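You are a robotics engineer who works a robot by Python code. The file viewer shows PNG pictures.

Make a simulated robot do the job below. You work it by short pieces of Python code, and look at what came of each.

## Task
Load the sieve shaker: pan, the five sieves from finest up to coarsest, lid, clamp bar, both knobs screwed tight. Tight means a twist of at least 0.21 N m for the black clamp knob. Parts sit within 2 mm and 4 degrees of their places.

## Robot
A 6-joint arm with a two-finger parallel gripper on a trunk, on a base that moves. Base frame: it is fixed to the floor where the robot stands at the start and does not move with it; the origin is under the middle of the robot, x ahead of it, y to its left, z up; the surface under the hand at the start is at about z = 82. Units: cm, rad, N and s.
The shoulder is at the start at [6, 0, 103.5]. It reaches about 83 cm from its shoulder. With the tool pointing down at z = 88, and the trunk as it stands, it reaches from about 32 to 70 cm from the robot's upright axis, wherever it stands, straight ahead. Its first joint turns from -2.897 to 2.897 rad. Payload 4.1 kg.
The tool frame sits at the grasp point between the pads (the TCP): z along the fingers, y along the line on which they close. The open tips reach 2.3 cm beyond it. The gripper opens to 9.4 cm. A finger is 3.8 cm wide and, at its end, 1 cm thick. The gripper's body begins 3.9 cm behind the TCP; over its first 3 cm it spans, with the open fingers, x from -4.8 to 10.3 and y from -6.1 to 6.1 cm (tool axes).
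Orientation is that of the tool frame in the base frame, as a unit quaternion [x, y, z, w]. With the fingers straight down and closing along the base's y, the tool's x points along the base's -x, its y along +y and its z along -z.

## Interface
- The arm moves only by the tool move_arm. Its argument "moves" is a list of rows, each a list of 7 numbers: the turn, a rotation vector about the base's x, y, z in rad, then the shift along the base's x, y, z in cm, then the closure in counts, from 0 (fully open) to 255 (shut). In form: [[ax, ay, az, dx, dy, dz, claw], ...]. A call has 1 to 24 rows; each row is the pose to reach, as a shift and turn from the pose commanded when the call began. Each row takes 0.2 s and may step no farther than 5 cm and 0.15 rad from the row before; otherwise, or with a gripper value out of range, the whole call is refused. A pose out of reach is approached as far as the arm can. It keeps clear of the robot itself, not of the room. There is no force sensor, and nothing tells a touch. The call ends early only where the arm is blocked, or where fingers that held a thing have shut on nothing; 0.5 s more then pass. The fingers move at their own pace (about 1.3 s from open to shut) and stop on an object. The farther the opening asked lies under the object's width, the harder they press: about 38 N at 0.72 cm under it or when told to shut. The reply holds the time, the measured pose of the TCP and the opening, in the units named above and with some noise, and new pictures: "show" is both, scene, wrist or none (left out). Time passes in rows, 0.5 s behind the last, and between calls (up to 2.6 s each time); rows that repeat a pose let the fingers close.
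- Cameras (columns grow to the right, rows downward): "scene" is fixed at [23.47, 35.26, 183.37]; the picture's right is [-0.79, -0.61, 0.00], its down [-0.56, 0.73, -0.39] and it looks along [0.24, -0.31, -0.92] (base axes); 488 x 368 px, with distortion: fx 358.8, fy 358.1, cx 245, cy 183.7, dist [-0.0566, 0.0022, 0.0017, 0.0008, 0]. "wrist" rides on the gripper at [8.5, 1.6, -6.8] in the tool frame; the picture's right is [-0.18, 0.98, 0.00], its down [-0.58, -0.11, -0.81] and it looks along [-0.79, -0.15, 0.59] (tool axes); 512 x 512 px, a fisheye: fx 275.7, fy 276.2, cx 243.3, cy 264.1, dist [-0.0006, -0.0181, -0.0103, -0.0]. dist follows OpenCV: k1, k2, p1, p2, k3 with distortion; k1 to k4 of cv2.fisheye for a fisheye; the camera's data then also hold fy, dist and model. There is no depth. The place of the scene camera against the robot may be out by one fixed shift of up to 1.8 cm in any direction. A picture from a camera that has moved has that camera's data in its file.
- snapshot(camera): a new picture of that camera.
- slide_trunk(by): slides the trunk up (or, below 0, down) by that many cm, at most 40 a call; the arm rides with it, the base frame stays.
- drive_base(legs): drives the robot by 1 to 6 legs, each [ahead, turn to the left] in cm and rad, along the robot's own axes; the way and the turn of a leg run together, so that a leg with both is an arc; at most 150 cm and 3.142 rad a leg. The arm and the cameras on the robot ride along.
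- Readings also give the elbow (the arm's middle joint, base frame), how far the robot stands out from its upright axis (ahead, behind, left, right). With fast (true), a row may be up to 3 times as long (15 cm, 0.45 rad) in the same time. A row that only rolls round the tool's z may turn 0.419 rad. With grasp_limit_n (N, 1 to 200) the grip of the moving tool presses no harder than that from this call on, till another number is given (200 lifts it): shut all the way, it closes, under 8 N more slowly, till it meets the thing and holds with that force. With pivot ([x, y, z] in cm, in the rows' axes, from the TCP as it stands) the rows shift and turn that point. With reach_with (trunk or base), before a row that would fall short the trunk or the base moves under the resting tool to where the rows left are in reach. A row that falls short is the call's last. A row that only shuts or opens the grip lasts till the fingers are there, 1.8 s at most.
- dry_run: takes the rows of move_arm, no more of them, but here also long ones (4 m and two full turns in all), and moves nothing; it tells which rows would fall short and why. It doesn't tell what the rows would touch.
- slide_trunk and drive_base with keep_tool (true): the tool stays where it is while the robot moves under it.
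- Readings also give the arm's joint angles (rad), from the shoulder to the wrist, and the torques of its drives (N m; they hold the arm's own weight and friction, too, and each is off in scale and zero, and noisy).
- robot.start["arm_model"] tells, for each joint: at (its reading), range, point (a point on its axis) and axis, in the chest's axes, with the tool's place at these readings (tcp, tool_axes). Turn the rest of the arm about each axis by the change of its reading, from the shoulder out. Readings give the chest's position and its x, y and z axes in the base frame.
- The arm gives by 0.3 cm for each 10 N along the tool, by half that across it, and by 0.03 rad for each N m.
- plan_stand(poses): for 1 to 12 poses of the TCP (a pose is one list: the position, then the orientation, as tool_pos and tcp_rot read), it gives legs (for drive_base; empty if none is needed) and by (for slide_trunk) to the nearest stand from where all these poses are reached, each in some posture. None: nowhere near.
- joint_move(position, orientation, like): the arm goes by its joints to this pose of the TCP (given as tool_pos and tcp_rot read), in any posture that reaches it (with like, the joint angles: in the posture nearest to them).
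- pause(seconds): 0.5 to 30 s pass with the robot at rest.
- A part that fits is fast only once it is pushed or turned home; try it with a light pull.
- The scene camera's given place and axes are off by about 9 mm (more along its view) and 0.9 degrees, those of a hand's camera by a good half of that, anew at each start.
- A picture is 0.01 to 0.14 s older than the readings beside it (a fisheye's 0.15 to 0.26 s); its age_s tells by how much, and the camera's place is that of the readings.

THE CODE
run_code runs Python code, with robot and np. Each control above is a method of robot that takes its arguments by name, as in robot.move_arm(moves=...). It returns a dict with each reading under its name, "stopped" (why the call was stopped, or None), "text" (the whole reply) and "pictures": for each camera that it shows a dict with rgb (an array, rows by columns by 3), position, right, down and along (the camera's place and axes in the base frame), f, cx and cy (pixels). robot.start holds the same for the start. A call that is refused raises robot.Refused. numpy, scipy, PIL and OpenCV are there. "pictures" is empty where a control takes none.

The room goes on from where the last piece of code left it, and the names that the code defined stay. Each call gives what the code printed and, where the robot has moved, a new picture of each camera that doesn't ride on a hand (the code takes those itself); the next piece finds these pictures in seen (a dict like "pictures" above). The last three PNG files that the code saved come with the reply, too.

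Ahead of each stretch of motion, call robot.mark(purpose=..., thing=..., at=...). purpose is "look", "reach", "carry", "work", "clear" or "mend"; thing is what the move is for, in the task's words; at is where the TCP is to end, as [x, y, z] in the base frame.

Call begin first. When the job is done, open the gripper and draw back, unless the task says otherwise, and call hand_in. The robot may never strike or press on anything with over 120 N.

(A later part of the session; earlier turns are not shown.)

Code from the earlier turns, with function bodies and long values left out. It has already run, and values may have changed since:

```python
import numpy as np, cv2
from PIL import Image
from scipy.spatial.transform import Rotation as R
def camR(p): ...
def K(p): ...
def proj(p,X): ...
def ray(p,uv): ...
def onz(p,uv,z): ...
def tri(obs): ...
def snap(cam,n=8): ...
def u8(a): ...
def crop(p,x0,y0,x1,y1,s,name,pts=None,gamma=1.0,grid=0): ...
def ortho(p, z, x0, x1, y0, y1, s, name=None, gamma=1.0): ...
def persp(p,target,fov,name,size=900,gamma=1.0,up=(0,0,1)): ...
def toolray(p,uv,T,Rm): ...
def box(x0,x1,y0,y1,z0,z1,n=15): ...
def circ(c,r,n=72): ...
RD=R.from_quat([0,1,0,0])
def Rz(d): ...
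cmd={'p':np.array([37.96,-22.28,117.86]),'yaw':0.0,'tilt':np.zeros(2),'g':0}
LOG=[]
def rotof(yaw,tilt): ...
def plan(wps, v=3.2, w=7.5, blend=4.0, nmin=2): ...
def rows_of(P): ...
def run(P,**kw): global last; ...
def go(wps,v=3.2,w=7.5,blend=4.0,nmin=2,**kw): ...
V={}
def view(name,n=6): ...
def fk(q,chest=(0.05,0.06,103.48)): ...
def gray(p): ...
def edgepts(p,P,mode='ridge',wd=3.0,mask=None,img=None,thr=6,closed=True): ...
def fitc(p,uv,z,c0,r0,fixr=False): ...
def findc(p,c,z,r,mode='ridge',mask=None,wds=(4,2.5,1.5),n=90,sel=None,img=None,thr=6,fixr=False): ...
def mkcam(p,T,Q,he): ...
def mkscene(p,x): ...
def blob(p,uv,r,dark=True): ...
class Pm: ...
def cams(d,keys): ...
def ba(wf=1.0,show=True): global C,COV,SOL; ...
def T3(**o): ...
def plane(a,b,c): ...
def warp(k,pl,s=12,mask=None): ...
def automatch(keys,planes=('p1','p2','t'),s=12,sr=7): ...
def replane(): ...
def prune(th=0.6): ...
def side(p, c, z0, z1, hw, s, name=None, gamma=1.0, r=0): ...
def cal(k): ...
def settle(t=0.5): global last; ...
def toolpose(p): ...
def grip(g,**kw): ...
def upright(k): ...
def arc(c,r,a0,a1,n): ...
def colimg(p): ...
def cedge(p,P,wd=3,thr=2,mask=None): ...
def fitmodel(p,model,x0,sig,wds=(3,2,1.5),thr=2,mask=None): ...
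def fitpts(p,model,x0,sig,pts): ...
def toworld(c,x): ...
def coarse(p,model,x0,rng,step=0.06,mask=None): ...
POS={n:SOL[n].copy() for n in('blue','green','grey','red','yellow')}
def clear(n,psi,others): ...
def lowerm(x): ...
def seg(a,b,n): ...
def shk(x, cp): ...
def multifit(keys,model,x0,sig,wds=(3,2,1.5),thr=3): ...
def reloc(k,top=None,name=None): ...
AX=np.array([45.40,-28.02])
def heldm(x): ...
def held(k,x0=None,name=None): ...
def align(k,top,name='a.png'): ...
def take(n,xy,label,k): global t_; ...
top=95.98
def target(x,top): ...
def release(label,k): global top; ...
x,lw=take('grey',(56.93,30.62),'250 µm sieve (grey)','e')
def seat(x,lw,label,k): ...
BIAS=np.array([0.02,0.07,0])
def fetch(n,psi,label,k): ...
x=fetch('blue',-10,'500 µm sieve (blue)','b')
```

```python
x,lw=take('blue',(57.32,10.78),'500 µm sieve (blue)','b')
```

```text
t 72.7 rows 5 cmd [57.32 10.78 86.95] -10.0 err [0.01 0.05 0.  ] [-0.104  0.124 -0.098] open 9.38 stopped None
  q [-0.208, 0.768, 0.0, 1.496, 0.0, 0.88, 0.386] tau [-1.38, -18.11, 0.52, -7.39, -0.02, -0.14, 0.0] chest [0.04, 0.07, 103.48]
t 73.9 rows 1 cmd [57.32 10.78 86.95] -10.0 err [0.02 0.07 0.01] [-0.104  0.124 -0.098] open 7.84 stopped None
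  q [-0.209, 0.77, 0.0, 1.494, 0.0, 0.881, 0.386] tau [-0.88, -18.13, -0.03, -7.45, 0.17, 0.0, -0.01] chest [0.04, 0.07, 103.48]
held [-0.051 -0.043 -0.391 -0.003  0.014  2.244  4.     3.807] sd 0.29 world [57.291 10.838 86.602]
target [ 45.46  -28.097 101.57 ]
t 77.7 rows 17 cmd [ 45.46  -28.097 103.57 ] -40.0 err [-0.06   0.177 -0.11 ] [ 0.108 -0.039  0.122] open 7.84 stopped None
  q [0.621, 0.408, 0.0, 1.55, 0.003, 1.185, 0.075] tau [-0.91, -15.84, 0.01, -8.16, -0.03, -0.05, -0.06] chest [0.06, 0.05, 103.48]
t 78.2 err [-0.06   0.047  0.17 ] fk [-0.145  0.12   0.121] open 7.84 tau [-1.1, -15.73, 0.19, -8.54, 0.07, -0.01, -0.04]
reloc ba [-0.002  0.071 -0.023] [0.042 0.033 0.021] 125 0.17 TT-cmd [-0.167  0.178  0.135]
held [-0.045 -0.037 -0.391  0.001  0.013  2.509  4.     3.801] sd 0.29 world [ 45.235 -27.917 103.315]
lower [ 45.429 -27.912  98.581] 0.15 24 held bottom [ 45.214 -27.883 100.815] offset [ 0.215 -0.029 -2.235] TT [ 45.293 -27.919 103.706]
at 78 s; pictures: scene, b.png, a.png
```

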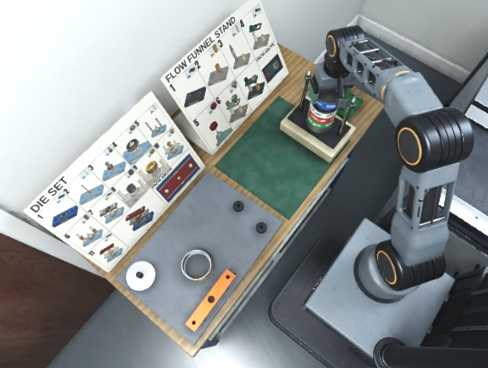

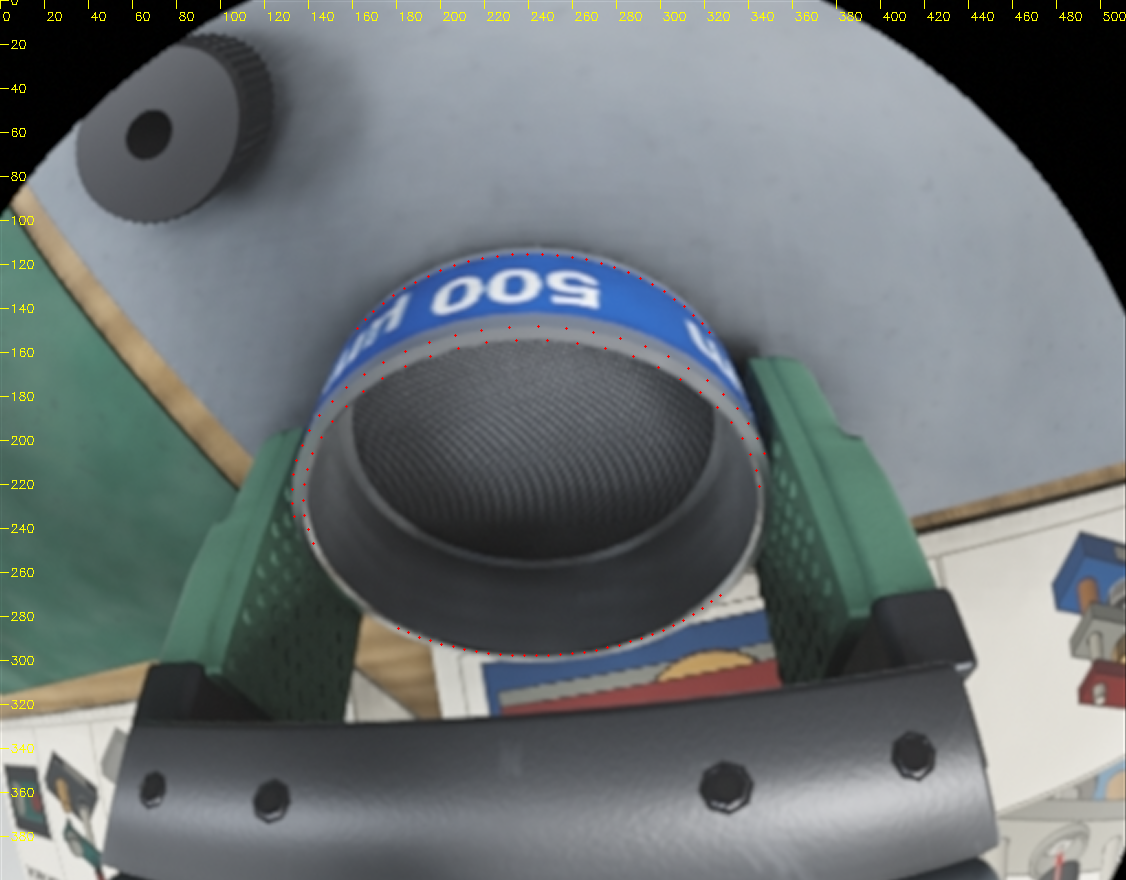

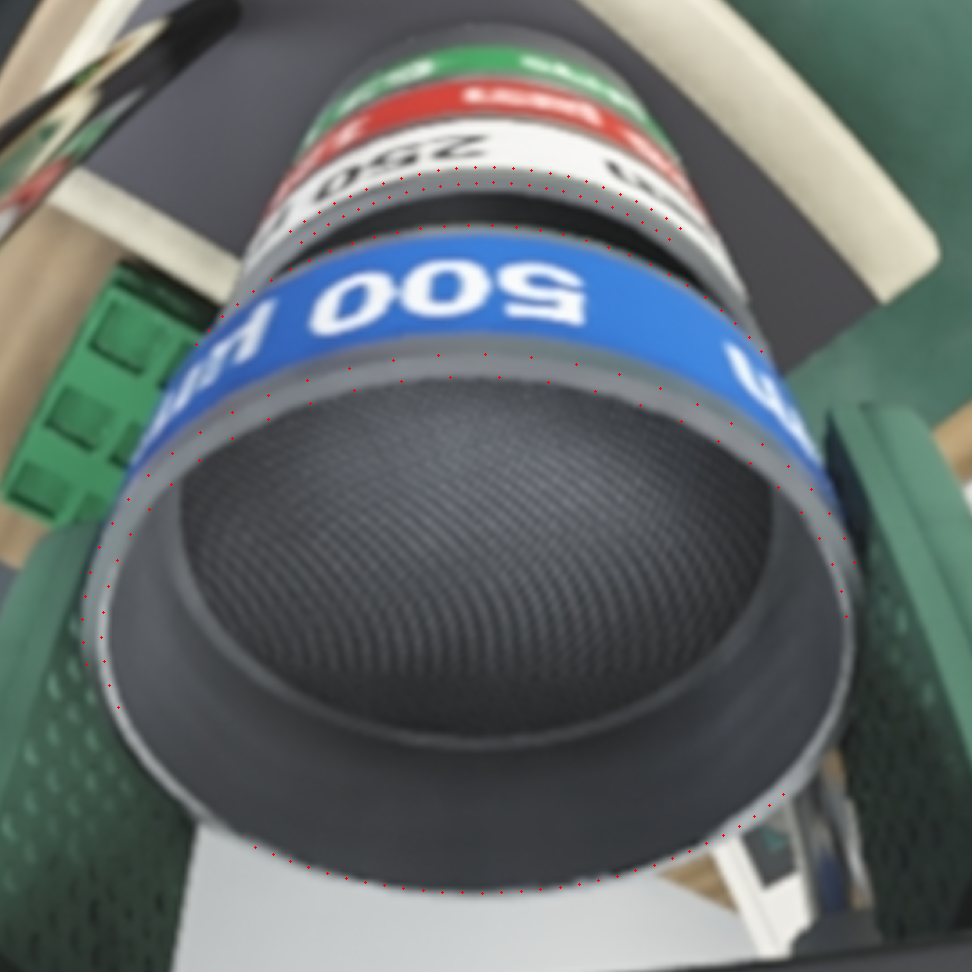

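```python
seat(x,lw,'500 µm sieve (blue)','b')
```

```text
t 79.6 rows 6 cmd [ 45.471 -28.084 101.457] -40.0 err [-0.021 -0.016  0.123] [0.039 0.108 0.122] open 7.84 stopped None
  q [0.618, 0.435, 0.0, 1.574, 0.0, 1.134, 0.079] tau [-1.49, -13.69, 0.06, -6.23, 0.07, 0.09, -0.11] chest [0.03, 0.07, 103.49]
reloc bs [0.053 0.097 0.034] [ 0.058 -0.03  -0.026] 121 0.15 TT-cmd [0.027 0.11  0.158]
held [-0.167  0.041 -0.424 -0.015 -0.013  2.602  4.     3.778] sd 0.28 world [ 45.396 -27.836 101.191]
rise 2.576465702460169 off axis [-0.004  0.184]
NOT RELEASED
at 80 s; pictures: scene, a.png
```

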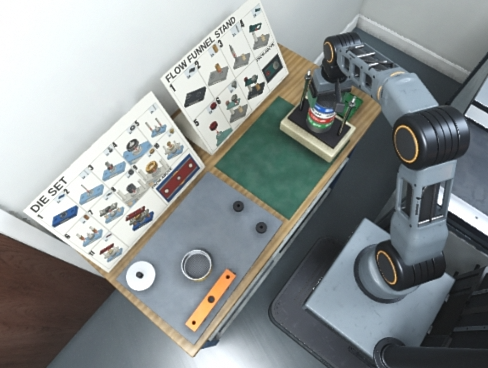

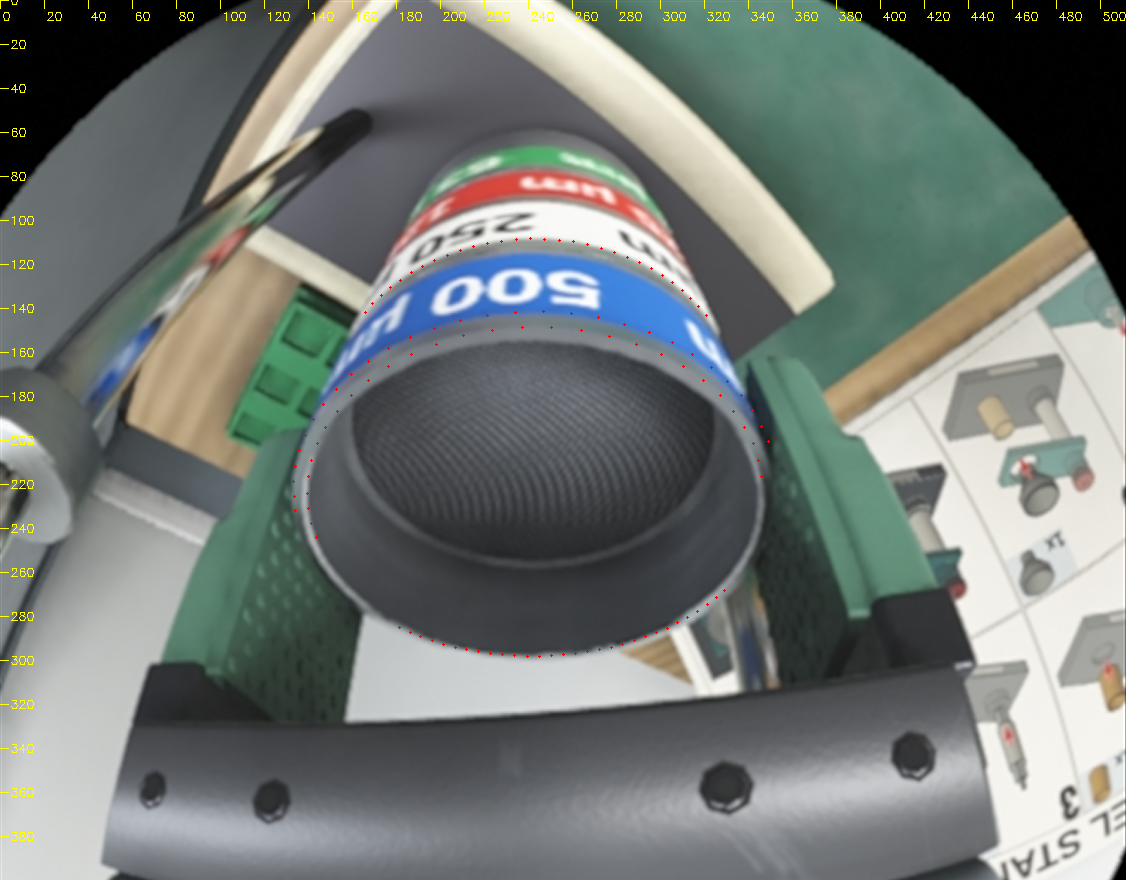

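```python
def heldm(x):
    Rt=R.from_rotvec([x[3],x[4],0]);c=x[:3];h=x[5];ro,ri=x[6:8]
    return [Rt.apply(P)+c for P in(arc((0,0,0),ro,-55,55,30),arc((0,0,0),ri,100,260,30),arc((0,0,0),ro,110,250,30),arc((0,0,-h),ro,122,215,30),arc((0,0,-0.3),ro,122,220,30))]
def held(k,x0=None,name=None):
    u=upright(k);x=np.array([0,0,-0.35,0,0.01,2.3,4,3.8])
    if x0 is not None:x[:3]=x0[:3]
    x=coarse(u,heldm,x,(0.6,0.3,0.5),0.05);x,e,sd=fitmodel(u,heldm,x,np.array([1,1,1,.01,.01,.05,.001,.02]),wds=(2,1.5,1.2))
    print('held',x,'sd',round(sd,2),'world',toworld(C[k],x[:3]))
    if name:crop(u,0,0,512,400,2.2,name,grid=20,gamma=0.8,pts=np.vstack([proj(u,P) for P in heldm(x)]))
    return x
x=held('bs');w=toworld(C['bs'],x[:3]);assert np.linalg.norm(w[:2]-AX)<0.15
release('500 µm sieve (blue)','b');print(top)
```

```text
held [-0.237  0.029 -0.32  -0.002  0.005  2.458  4.     3.822] sd 0.5 world [ 45.335 -27.799 101.295]
Traceback (most recent call last):
  File "code51", line 12, in <module>
    x=held('bs');w=toworld(C['bs'],x[:3]);assert np.linalg.norm(w[:2]-AX)<0.15
                                                 ^^^^^^^^^^^^^^^^^^^^^^^^^^^^^
AssertionError
at 80 s; pictures: none, as the robot has not moved
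```

```python
def held(k,x0=None,name=None,rng=(0.6,0.3,0.5)):
    u=upright(k);x=np.array([0,0,-0.35,0,0.01,2.3,4,3.8])
    if x0 is not None:x[:3]=x0[:3]
    cm=lambda y:[heldm(y)[i] for i in(0,1,3,4)]
    x=coarse(u,cm,x,rng,0.04);x,e,sd=fitmodel(u,heldm,x,np.array([1,1,1,.01,.01,.05,.001,.02]),wds=(2,1.5,1.2))
    print('held',x,'sd',round(sd,2),'world',toworld(C[k],x[:3]))
    if name:crop(u,0,0,512,400,2.2,name,grid=20,gamma=0.8,pts=np.vstack([proj(u,P) for P in heldm(x)]))
    return x
print(cv2.phaseCorrelate(gray(V['ba'])[118:200,180:300].astype(float),gray(V['bs'])[118:200,180:300].astype(float)))
xa=held('ba');x=held('bs',xa,'a.png',(0.08,0.08,0.08))
```

```text
((-0.039487043119031284, 0.1064475096921953), 0.8670032658862858)
held [-0.065 -0.032 -0.383  0.002  0.012  2.464  4.     3.784] sd 0.36 world [ 45.223 -27.9   103.322]
held [-0.063 -0.032 -0.391  0.004  0.012  2.243  4.     3.776] sd 0.3 world [ 45.429 -27.958 101.224]
at 80 s; pictures: a.png
```

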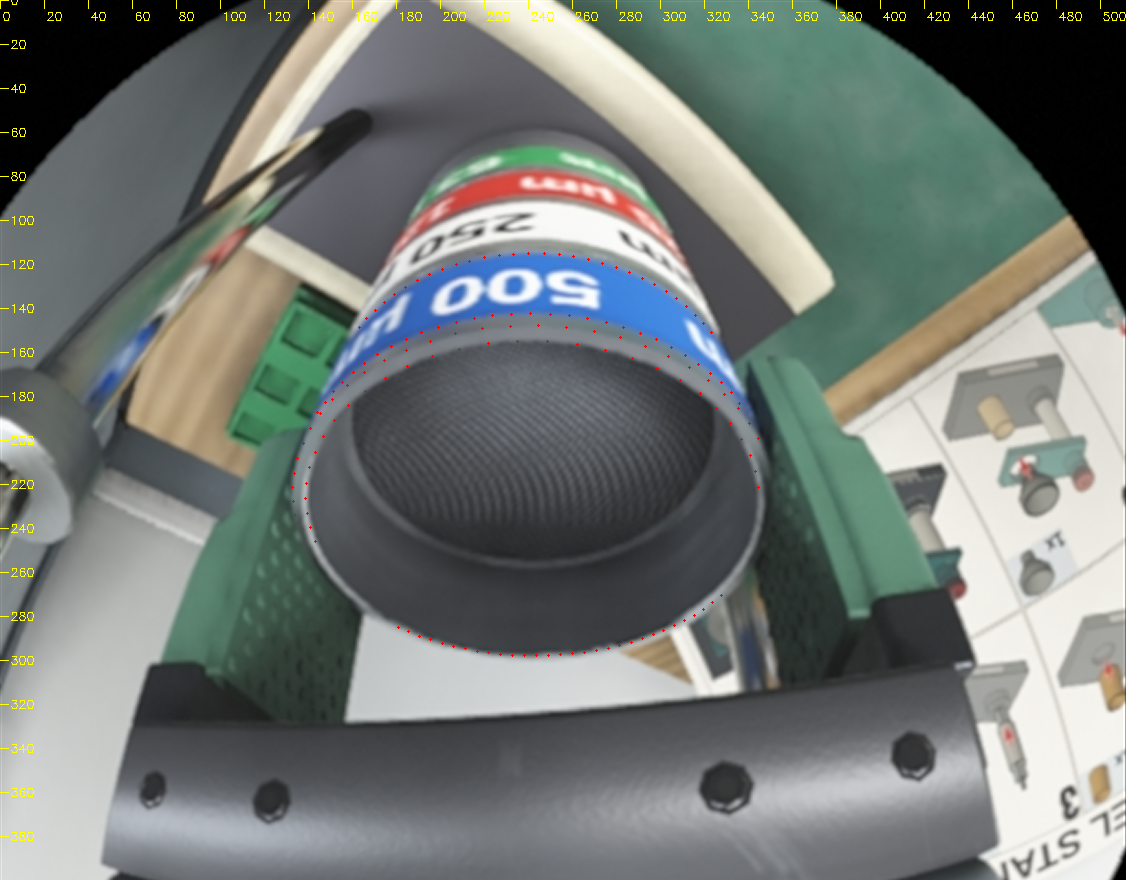

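```python
def release(label,k):
    global top
    robot.mark(purpose='clear',thing=label,at=[45.4,-28,max(107.5,top+10)])
    grip(0);view(k+'o',6);c=reloc(k+'o',top+2.6);y0=(c['QQ']*RD.inv()).inv().apply(np.r_[AX+0.04,top+2.6]-c['TT'])
    x=held(k+'o',y0,'b.png',(0.12,0.12,0.12));w=toworld(c,x[:3]);print('rise',w[2]-top,'off axis',w[:2]-AX);top=top+2.6;return w
def seat(x,lw,label,k):
    c=C[k+'a'];e=c['TT']-cmd['p'];pb=toworld(c,x[:3]+R.from_rotvec([x[3]*.3,x[4]*.3,0]).apply([0,0,-2.6]))
    aim=np.r_[0.3*lw[:2]+0.7*AX,top];p=cmd['p']+aim-pb+0.9*(e-BIAS);z=p[2]-0.1
    go([[p[0],p[1],z+1.2,-40],[p[0],p[1],z,-40]],v=0.6,blend=0.4)
    view(k+'s',4);reloc(k+'s',top);x=held(k+'s',x,'a.png',(0.08,0.08,0.08));w=toworld(C[k+'s'],x[:3]);w[2]=V[k+'s']['tp'][0][2]+x[2];print('rise',w[2]-top,'off axis',w[:2]-AX)
    if w[2]-top>2.85 or np.linalg.norm(w[:2]-AX)>0.15:print('NOT RELEASED');return
    return release(label,k)
w=release('500 µm sieve (blue)','b');print(top)
assert abs(w[2]-top)<0.2 and np.linalg.norm(w[:2]-AX)<0.15
x=fetch('yellow',15,'1000 µm sieve (yellow, coarsest)','y')
```

```text
t 80.3 rows 1 cmd [ 45.471 -28.084 101.457] -40.0 err [-0.051 -0.026 -0.077] [0.039 0.108 0.122] open 9.4 stopped None
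  q [0.618, 0.436, 0.0, 1.576, 0.0, 1.131, 0.079] tau [-0.81, -15.47, 0.44, -7.29, 0.02, -0.16, -0.09] chest [0.04, 0.06, 103.47]
reloc bo [0.044 0.035 0.026] [0.082 0.079 0.004] 122 0.13 TT-cmd [0.021 0.077 0.026]
held [-0.057 -0.035 -0.271 -0.     0.008  2.27   4.     3.779] sd 0.39 world [ 45.425 -27.998 101.212]
rise 2.631965247160011 off axis [0.025 0.022]
101.17999999999999
t 85.0 rows 21 cmd [46.826 29.024 90.6  ] 15.0 err [-0.096 -0.104 -0.15 ] [-0.114 -0.015 -0.053] open 9.4 stopped None
  q [-0.62, 0.635, 0.0, 1.613, -0.003, 0.894, 0.358] tau [-0.69, -17.47, 0.54, -6.93, 0.09, -0.1, -0.05] chest [0.04, 0.07, 103.48]
held [ 0.1   -0.06  -3.984 -0.01   0.028  2.241  4.     3.781] sd 0.34 world [46.865 28.963 86.503]
at 85 s; pictures: scene, b.png, a.png
```

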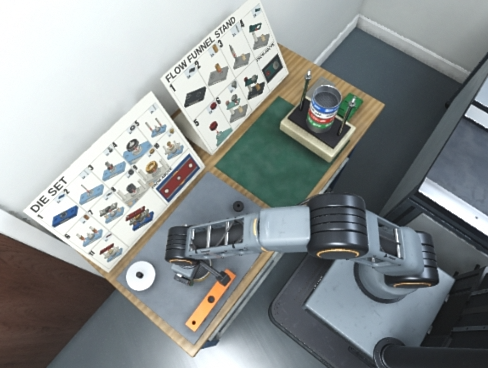

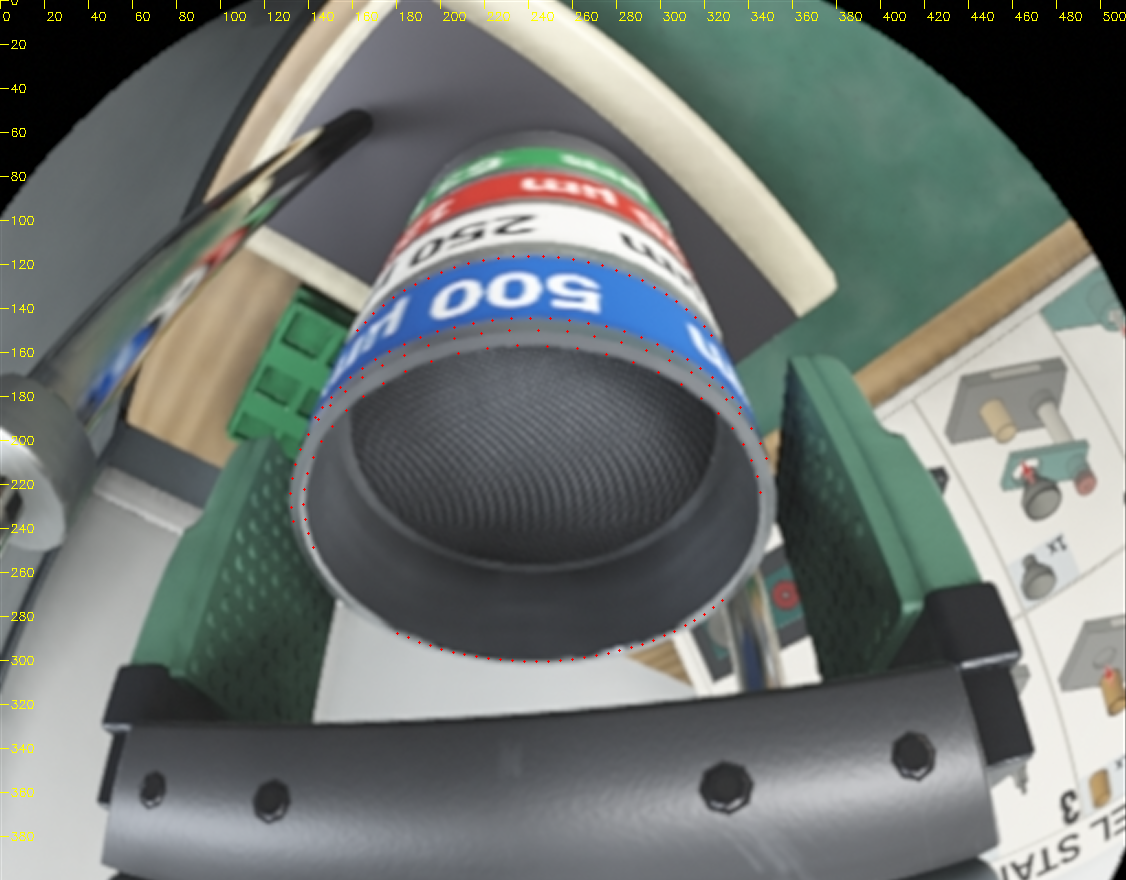

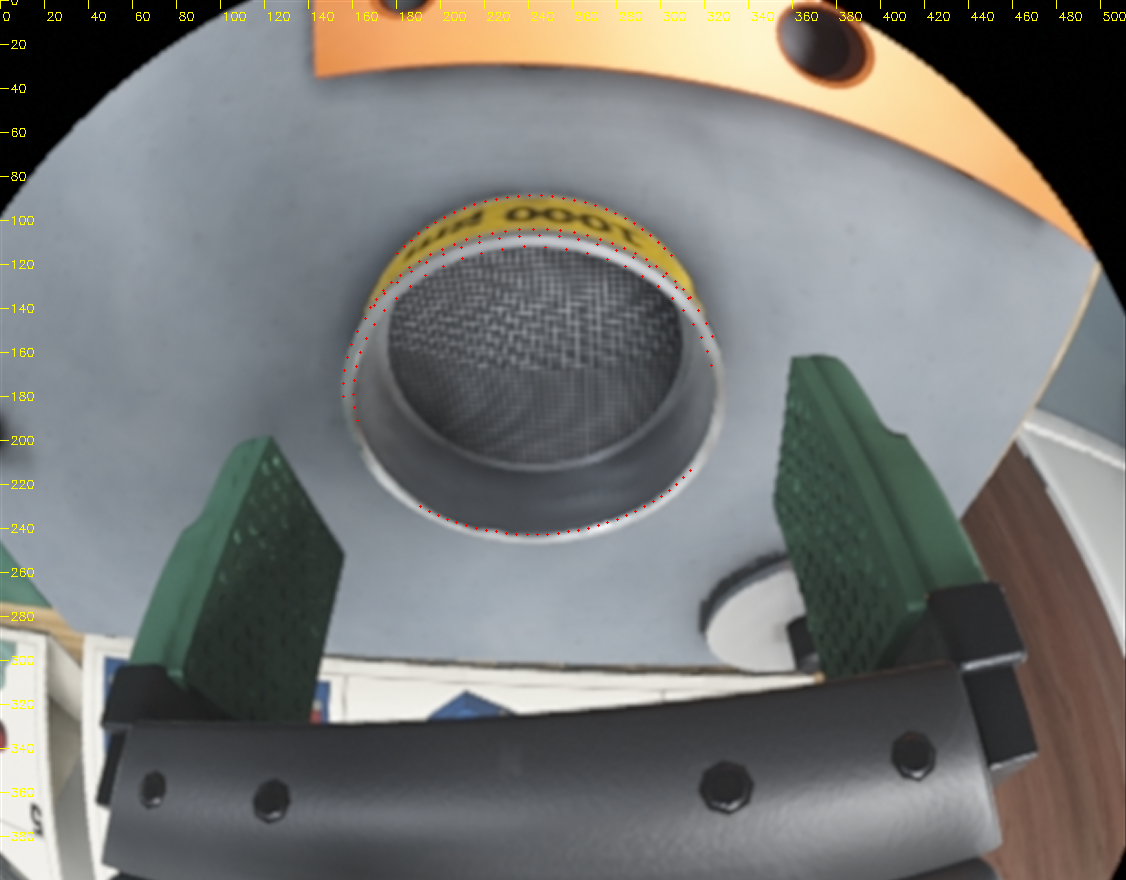

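```python
top=101.2
x,lw=take('yellow',(46.84,28.99),'1000 µm sieve (yellow, coarsest)','y')
```

```text
t 86.4 rows 5 cmd [46.84 28.99 86.95] 15.0 err [ 0.03  0.02 -0.1 ] [-0.114 -0.015 -0.053] open 9.4 stopped None
  q [-0.618, 0.707, 0.0, 1.616, -0.003, 0.82, 0.358] tau [-1.12, -17.88, 0.09, -6.43, 0.01, -0.08, -0.03] chest [0.06, 0.08, 103.48]
t 87.7 rows 1 cmd [46.84 28.99 86.95] 15.0 err [-0.01  0.01 -0.11] [-0.227 -0.03  -0.053] open 7.91 stopped None
  q [-0.618, 0.707, 0.0, 1.616, -0.003, 0.82, 0.36] tau [-1.54, -17.36, 0.08, -6.39, 0.13, -0.14, -0.07] chest [0.04, 0.07, 103.48]
held [-0.113 -0.033 -0.24   0.001  0.017  2.289  4.     3.79 ] sd 0.42 world [46.741 29.02  86.6  ]
target [ 45.501 -28.149 104.04 ]
t 92.3 rows 21 cmd [ 45.501 -28.149 106.04 ] -40.0 err [ 0.159 -0.111  0.1  ] [-0.186 -0.176  0.014] open 7.91 stopped None
  q [0.62, 0.4, 0.0, 1.487, 0.0, 1.253, 0.08] tau [-1.25, -15.88, -0.04, -8.11, -0.03, -0.11, 0.01] chest [0.05, 0.06, 103.48]
t 92.8 err [ 0.139 -0.091  0.14 ] fk [ 0.149 -0.068  0.159] open 7.91 tau [-1.62, -15.88, 0.38, -8.61, 0.04, -0.03, -0.07]
reloc ya [0.047 0.051 0.08 ] [ 0.073 -0.005 -0.054] 121 0.14 TT-cmd [0.141 0.004 0.236]
held [-0.107 -0.028 -0.233  0.007  0.013  2.333  4.     3.779] sd 0.43 world [ 45.543 -28.098 106.042]
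lower [ 45.46 -28.03 101.2 ] 0.15 35 held bottom [ 45.536 -28.065 103.543] offset [-0.076  0.035 -2.343] TT [ 45.642 -28.145 106.275]
at 93 s; pictures: scene, b.png, a.png
```

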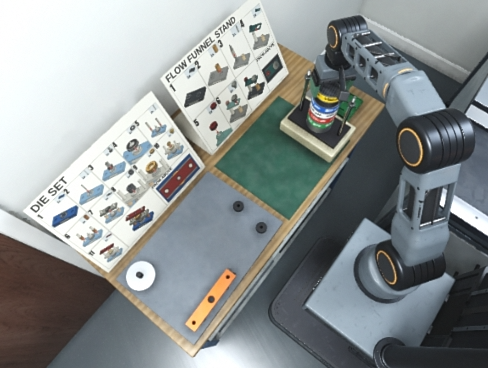

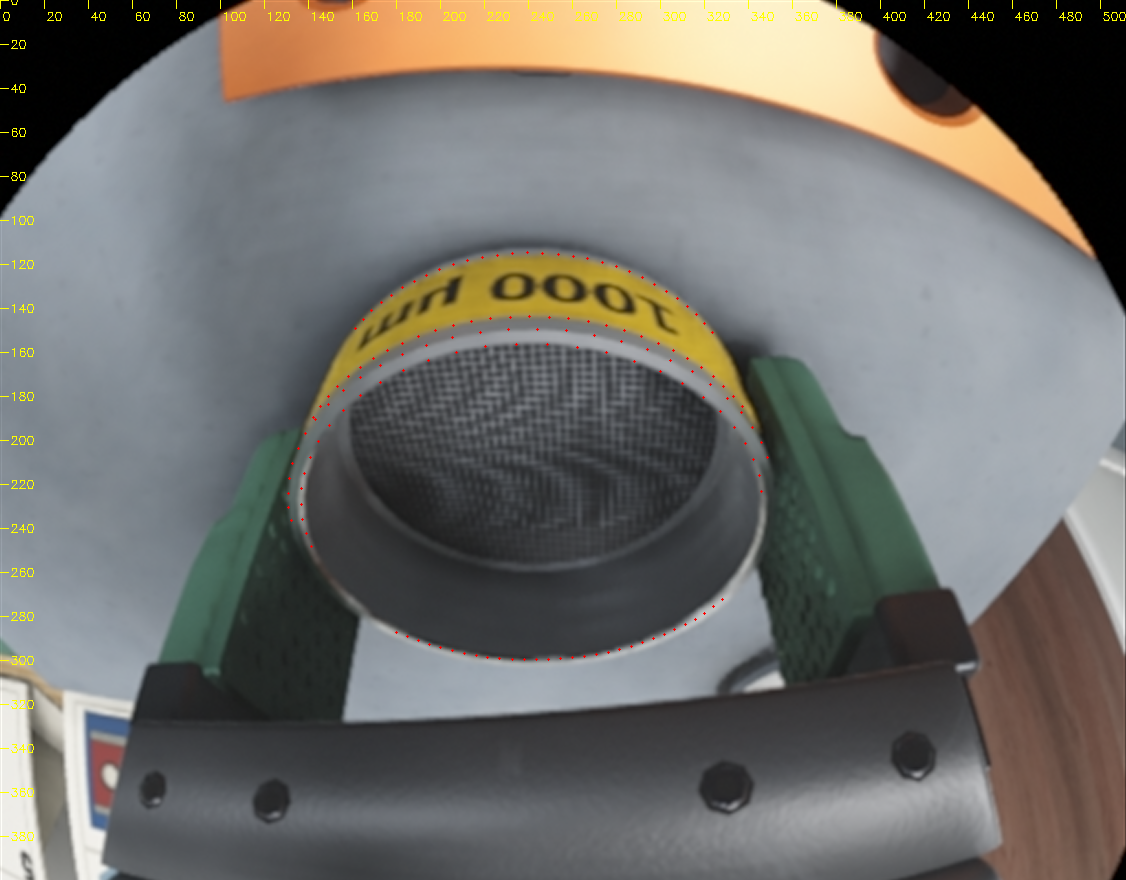

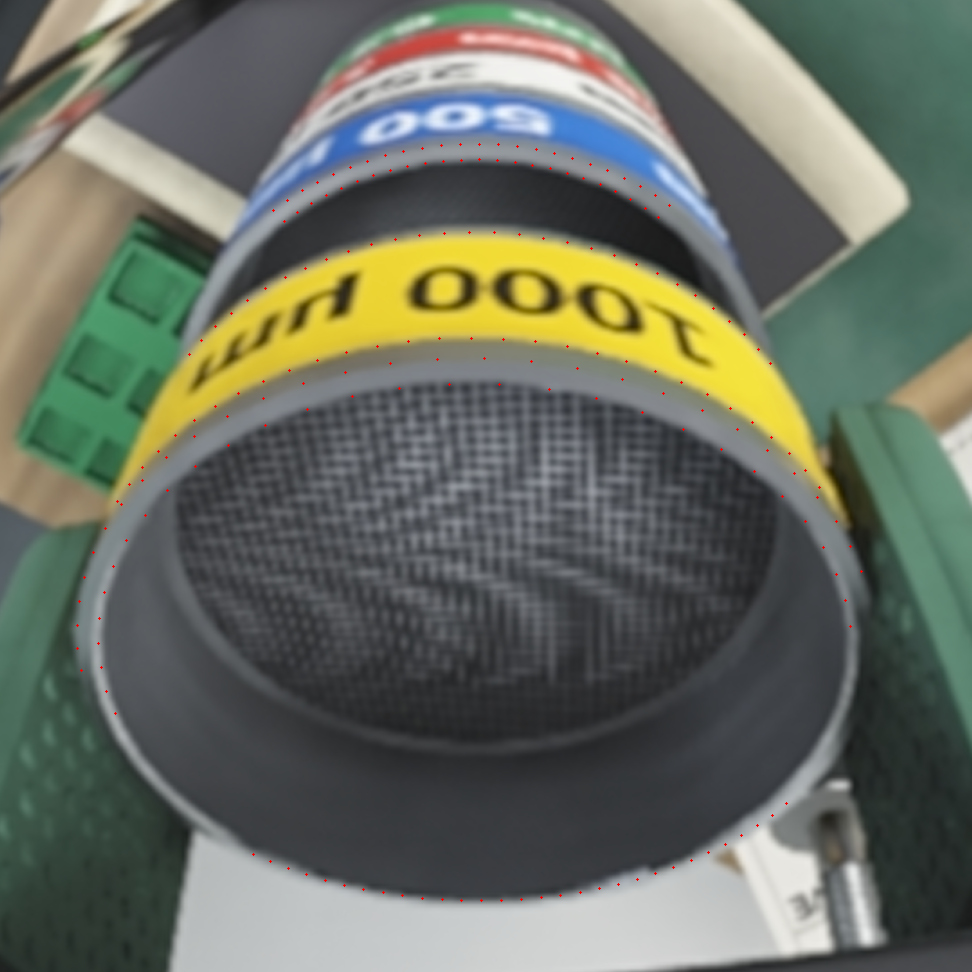

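```python
w=seat(x,lw,'1000 µm sieve (yellow, coarsest)','y');print(top)
lc=POS['lid']
Image.fromarray(np.vstack([np.hstack([side(C[k],lc,82,88.5,5,55,gamma=0.7) for k in ks]) for ks in(('rh','eh'),('B','yh'))])).save('c.png')
```

```text
t 94.3 rows 6 cmd [ 45.482 -28.143 103.909] -40.0 err [-0.002  0.003  0.141] [-0.039 -0.108  0.014] open 7.91 stopped None
  q [0.62, 0.408, 0.0, 1.538, 0.0, 1.194, 0.08] tau [-1.65, -13.76, 0.5, -7.46, 0.0, -0.1, 0.01] chest [0.03, 0.07, 103.48]
reloc ys [0.045 0.083 0.09 ] [ 0.035 -0.06  -0.025] 128 0.16 TT-cmd [-0.043  0.147  0.222]
held [-0.101 -0.03  -0.243  0.006  0.012  2.291  4.     3.779] sd 0.29 world [ 45.343 -27.954 103.888]
rise 2.599122238661309 off axis [-0.057  0.066]
t 95.1 rows 1 cmd [ 45.482 -28.143 103.909] -40.0 err [-0.082  0.053 -0.069] [ 0.     0.    -0.133] open 9.39 stopped None
  q [0.62, 0.41, 0.0, 1.539, -0.002, 1.192, 0.082] tau [-1.0, -15.5, 0.38, -8.05, 0.09, -0.07, -0.07] chest [0.04, 0.06, 103.48]
reloc yo [0.076 0.054 0.085] [ 0.04  -0.025 -0.002] 128 0.19 TT-cmd [-0.052  0.123  0.087]
held [-0.103 -0.035 -0.125  0.002  0.013  2.305  4.     3.774] sd 0.38 world [ 45.329 -27.98  103.872]
rise 2.6721018142844315 off axis [-0.071  0.04 ]
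103.8
at 95 s; pictures: scene, a.png, b.png, c.png
```

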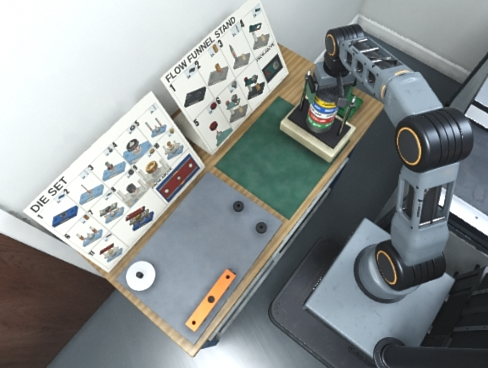

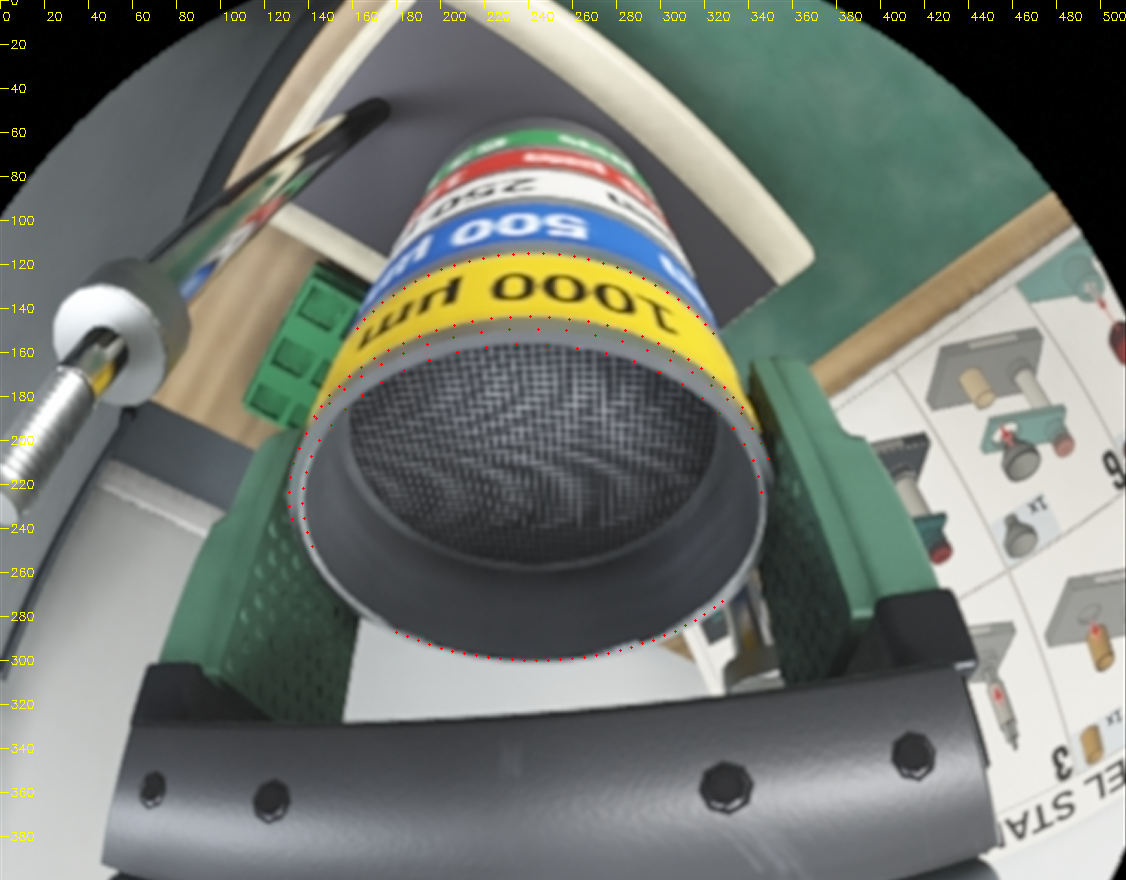

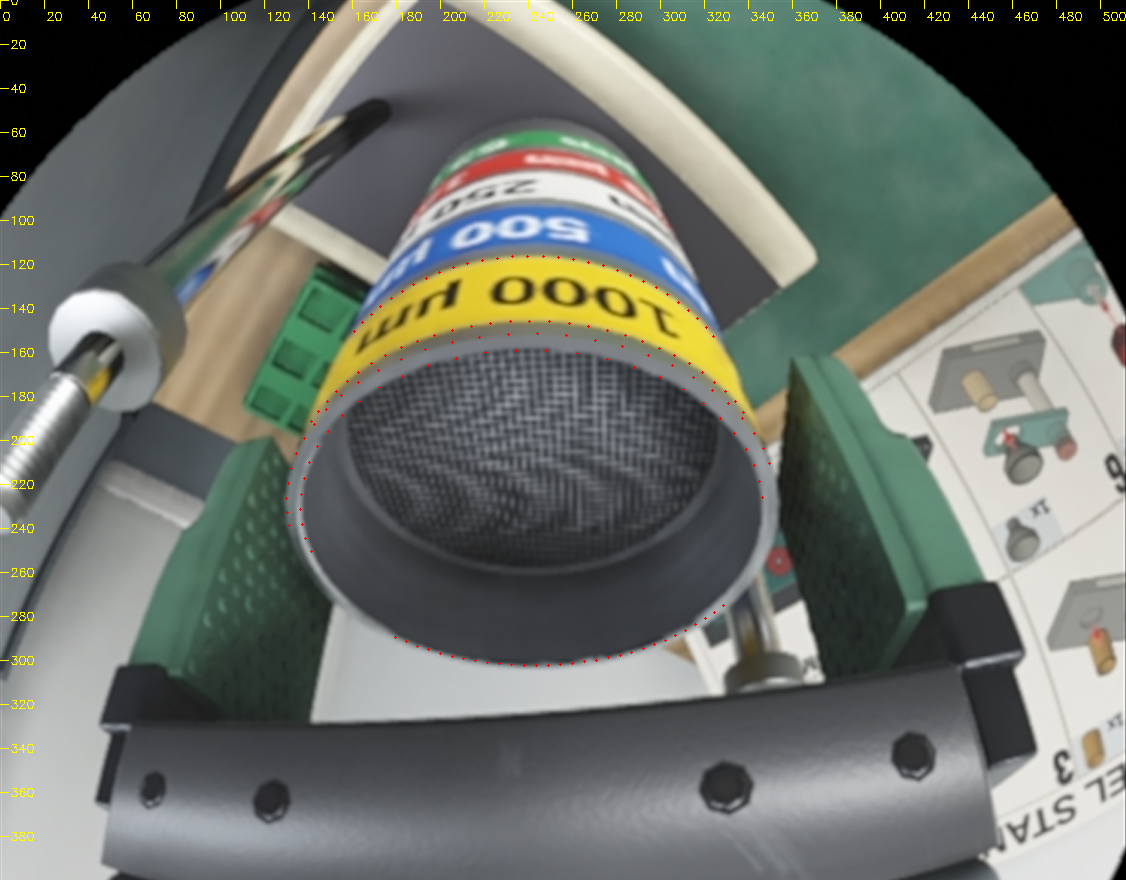

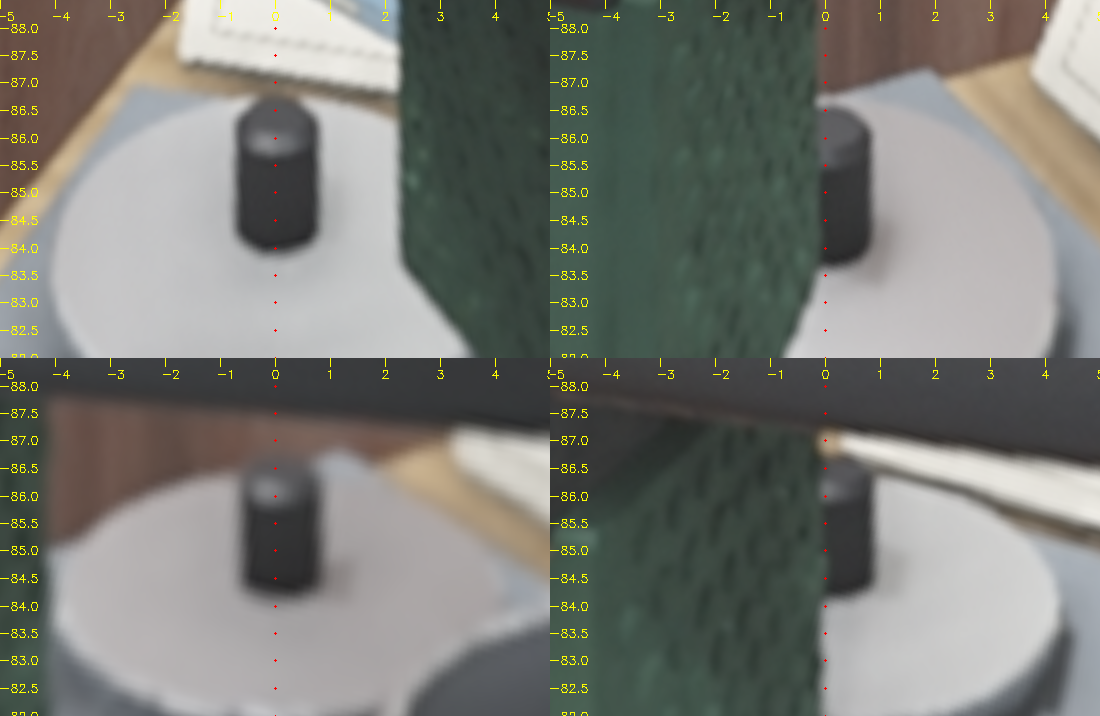

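```python
top=103.84
def facing(c,r,cp,a0,a1,n):
    d=np.array(cp)[:2]-np.array(c)[:2];a=np.degrees(np.arctan2(d[1],d[0]));return arc(c,r,a+a0,a+a1,n)
def sil(c,r,z0,z1,cp,n=8):
    d=np.array(cp)[:2]-np.array(c)[:2];a0=np.arctan2(d[1],d[0]);da=np.arccos(r/np.linalg.norm(d))
    return [seg((c[0]+r*np.cos(a),c[1]+r*np.sin(a),z0),(c[0]+r*np.cos(a),c[1]+r*np.sin(a),z1),n) for a in(a0-da,a0+da)]
def lidm(x,cp):
    c=x[:3];return [arc(c,x[5],0,354,60),facing(c,x[3],cp,-65,65,10),facing(c+[0,0,x[4]],x[3]-0.03,cp,115,245,10)]+sil(c,x[3],c[2]+.2,c[2]+x[4]-.2,cp)
xl,sd=multifit(['rh','B','yh','S'],lidm,np.array([57.15,40.68,84.6,0.75,1.7,4.0]),np.ones(6));print(xl,sd)
robot.mark(purpose='reach',thing='lid',at=[float(xl[0]),float(xl[1]),87.2])
p=cmd['p'];go([[p[0],p[1],111.5,-40,0],[46,-14,111,-32,0],[xl[0],xl[1],97,25,140],[xl[0],xl[1],90.3,25,140]],v=4.0,w=8,blend=[3,8,4])
view('lh',6);c=cal('lh')
crop(c,0,0,512,400,2.2,'a.png',grid=20,pts=np.vstack([proj(c,P) for P in lidm(xl,c['position'])]))
```

```text
[57.383 40.626 84.398  0.767  1.833  4.073] 0.45412480691555296
t 100.0 rows 23 cmd [57.383 40.626 90.3  ] 25.0 err [-0.213 -1.206  5.52 ] [-0.224 -0.05  -1.234] open 4.19 stopped None
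  q [-0.658, 1.302, 0.0, 0.216, -0.002, 1.623, 0.243] tau [-1.07, -23.45, 0.46, -7.41, 0.03, -0.07, -0.09] chest [0.05, 0.07, 103.41]
at 100 s; pictures: scene, a.png
```

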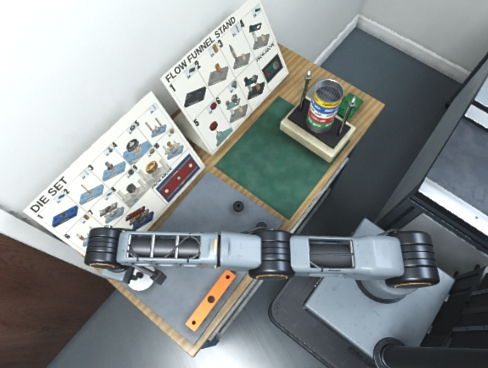

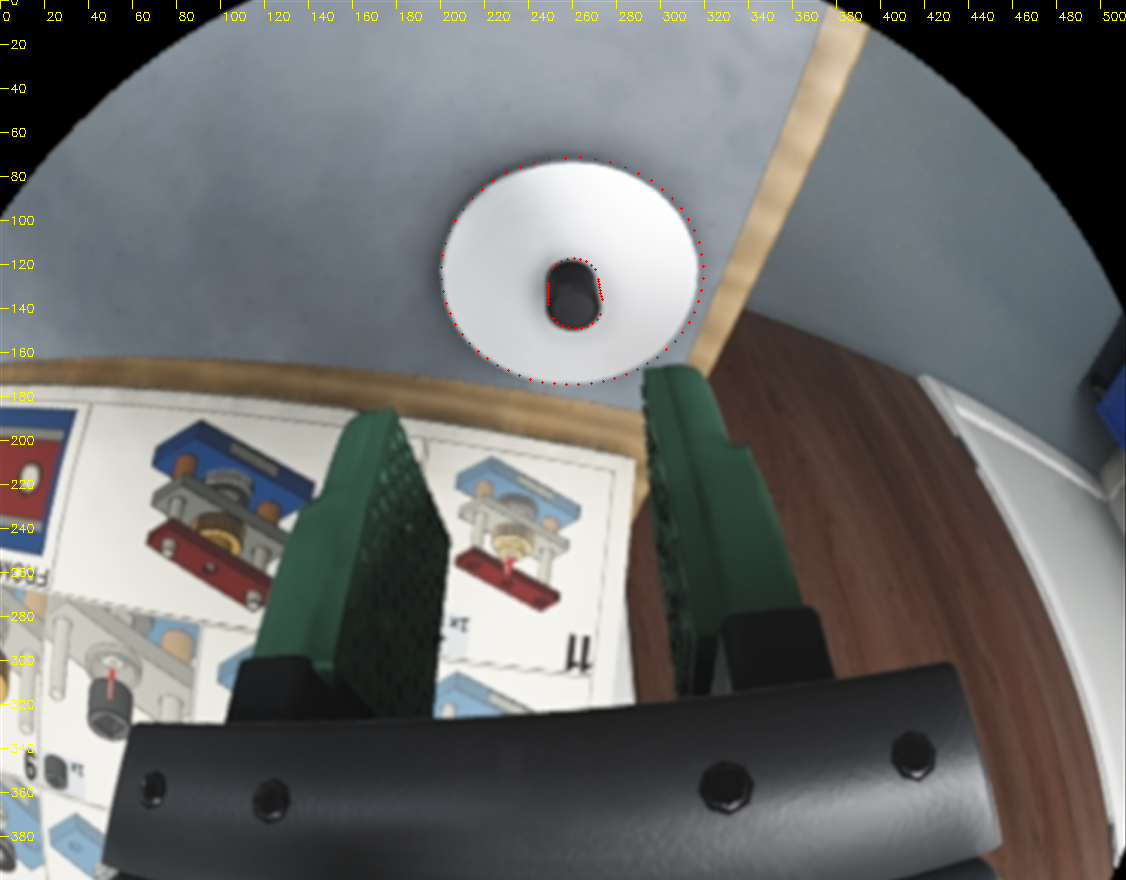

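```python
print(last['text'])
print(LOG[-1][0],C['lh']['TT'])
for mv in ([0,0,0,0,0,0,140],[0,0,0,-0.2,-0.2,0,140],[0,0,0,0.2,0.2,0,140],[0,0,0,0.2,1.2,-8.6,140],[0,0,0,20,0,0,140]):print(mv,robot.dry_run(moves=[mv])['text'])
```

```text
t: 100.0
tool_pos: [57.17, 39.42, 95.82]
tcp_rot: [-0.206, 0.979, -0.002, 0.0]
opening: 4.19
joint angles: [-0.658, 1.302, 0.0, 0.216, -0.002, 1.623, 0.243]
joint torques: [-1.07, -23.45, 0.46, -7.41, 0.03, -0.07, -0.09]
elbow: [30.76, 18.88, 108.33]
out of reach, approached as far as the arm can: row 21 (row 21: the arm is stretched; short by 2.0 cm and 0.017 rad)
joints allow a turn about the tool's z of: [2.618, -3.142]
trunk travel left (down, up): [-46.5, 12.5]
robot x, y, heading: [0.49, 0.02, -0.006]
stands out: [62.3, 25.5, 44.9, 26.8]
chest position: [0.05, 0.07, 103.41]
chest axes: [[1.0, 0.0, -0.0001], [0.0, 1.0, -0.0003], [0.0001, 0.0003, 1.0]]
{'p': array([57.383, 40.626, 90.3  ]), 'yaw': 25.0, 'tilt': array([0., 0.]), 'g': 140} [57.107 39.439 95.841]
[0, 0, 0, 0, 0, 0, 140] every row is in reach
[0, 0, 0, -0.2, -0.2, 0, 140] every row is in reach
[0, 0, 0, 0.2, 0.2, 0, 140] every row is in reach
[0, 0, 0, 0.2, 1.2, -8.6, 140] every row is in reach
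[0, 0, 0, 20, 0, 0, 140] would fall short: row 1 (row 1: the arm is stretched; short by 19.9 cm and 0.0 rad; no clear posture reaches the last pose from here; it does with the base 30.0 cm ahead and 0.0 to the left; with reach_with the robot looks for a place from which the rows are in reach)
at 100 s; pictures: scene
```

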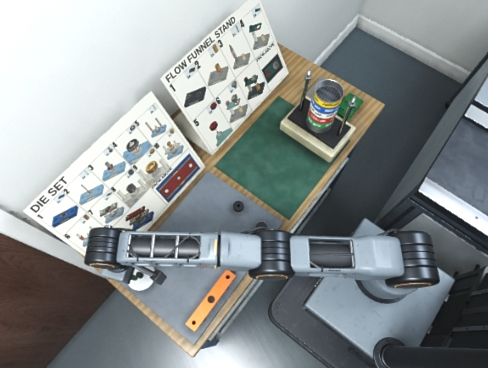

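```python
save=dict(cmd);cmd.update(LOG[-2][0]);p=cmd['p']
P=plan([[p[0],p[1],111.5,-40,0],[46,-14,111,-32,0],[xl[0],xl[1],97,25,140],[xl[0],xl[1],90.3,25,140]],v=4.0,w=8,blend=[3,8,4]);print(P[18:21])
d=P[20]-P[19];q=P[20]-d*2.0/np.linalg.norm(d[:3]);print(q)
cmd.update(p=q[:3].copy(),yaw=float(q[3]),g=140,tilt=np.zeros(2))
V['lh']['mask']=np.zeros((512,512),np.uint8);V['lh']['mask'][163:,288:]=1
x2,sd=multifit(['lh'],lidm,xl,np.array([1,1,.01,.01,.01,.1]));print(x2,sd)
def lean(th,psi):a=np.radians(psi);return [th*np.sin(a),-th*np.cos(a)]
```

```text
[[ 56.143  34.678  98.525  18.793 124.754   0.      0.   ]
 [ 56.92   38.405  97.379  22.682 134.307   0.      0.   ]
 [ 57.374  40.585  94.284  24.957 139.894   0.      0.   ]]
[ 57.136  39.442  95.907  23.764 136.963   0.      0.   ]
[57.447 40.558 84.399  0.772  1.839  3.982] 0.1613708891065985
at 100 s; pictures: none, as the robot has not moved
```

```python
P=plan([[57.41,40.6,90.5,35,140,*lean(6,35)],[57.41,40.6,87.15,35,140,*lean(6,35)]],v=1.6,blend=1.5)
dr=robot.dry_run(moves=rows_of(P))['text'];print(dr);assert dr.startswith('every row')
robot.mark(purpose='reach',thing='lid',at=[57.41,40.6,87.15])
run(P)
view('l2',6);c=cal('l2')
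crop(c,0,0,512,400,2.2,'a.png',grid=20,pts=np.vstack([proj(c,P) for P in lidm(np.r_[57.41,40.6,x2[2:]],c['position'])]))
```

```text
every row is in reach
t 101.8 rows 8 cmd [57.41 40.6  87.15] 35.0 err [-0.23 -0.02  0.01] [ 0.143  0.032 -0.011] open 4.19 stopped None
  q [-0.67, 1.197, 0.0, 0.684, -0.005, 1.155, 0.063] tau [-1.65, -22.18, 0.23, -7.53, 0.0, -0.07, 0.02] chest [-0.06, 0.07, 103.56]
at 102 s; pictures: scene, a.png
```

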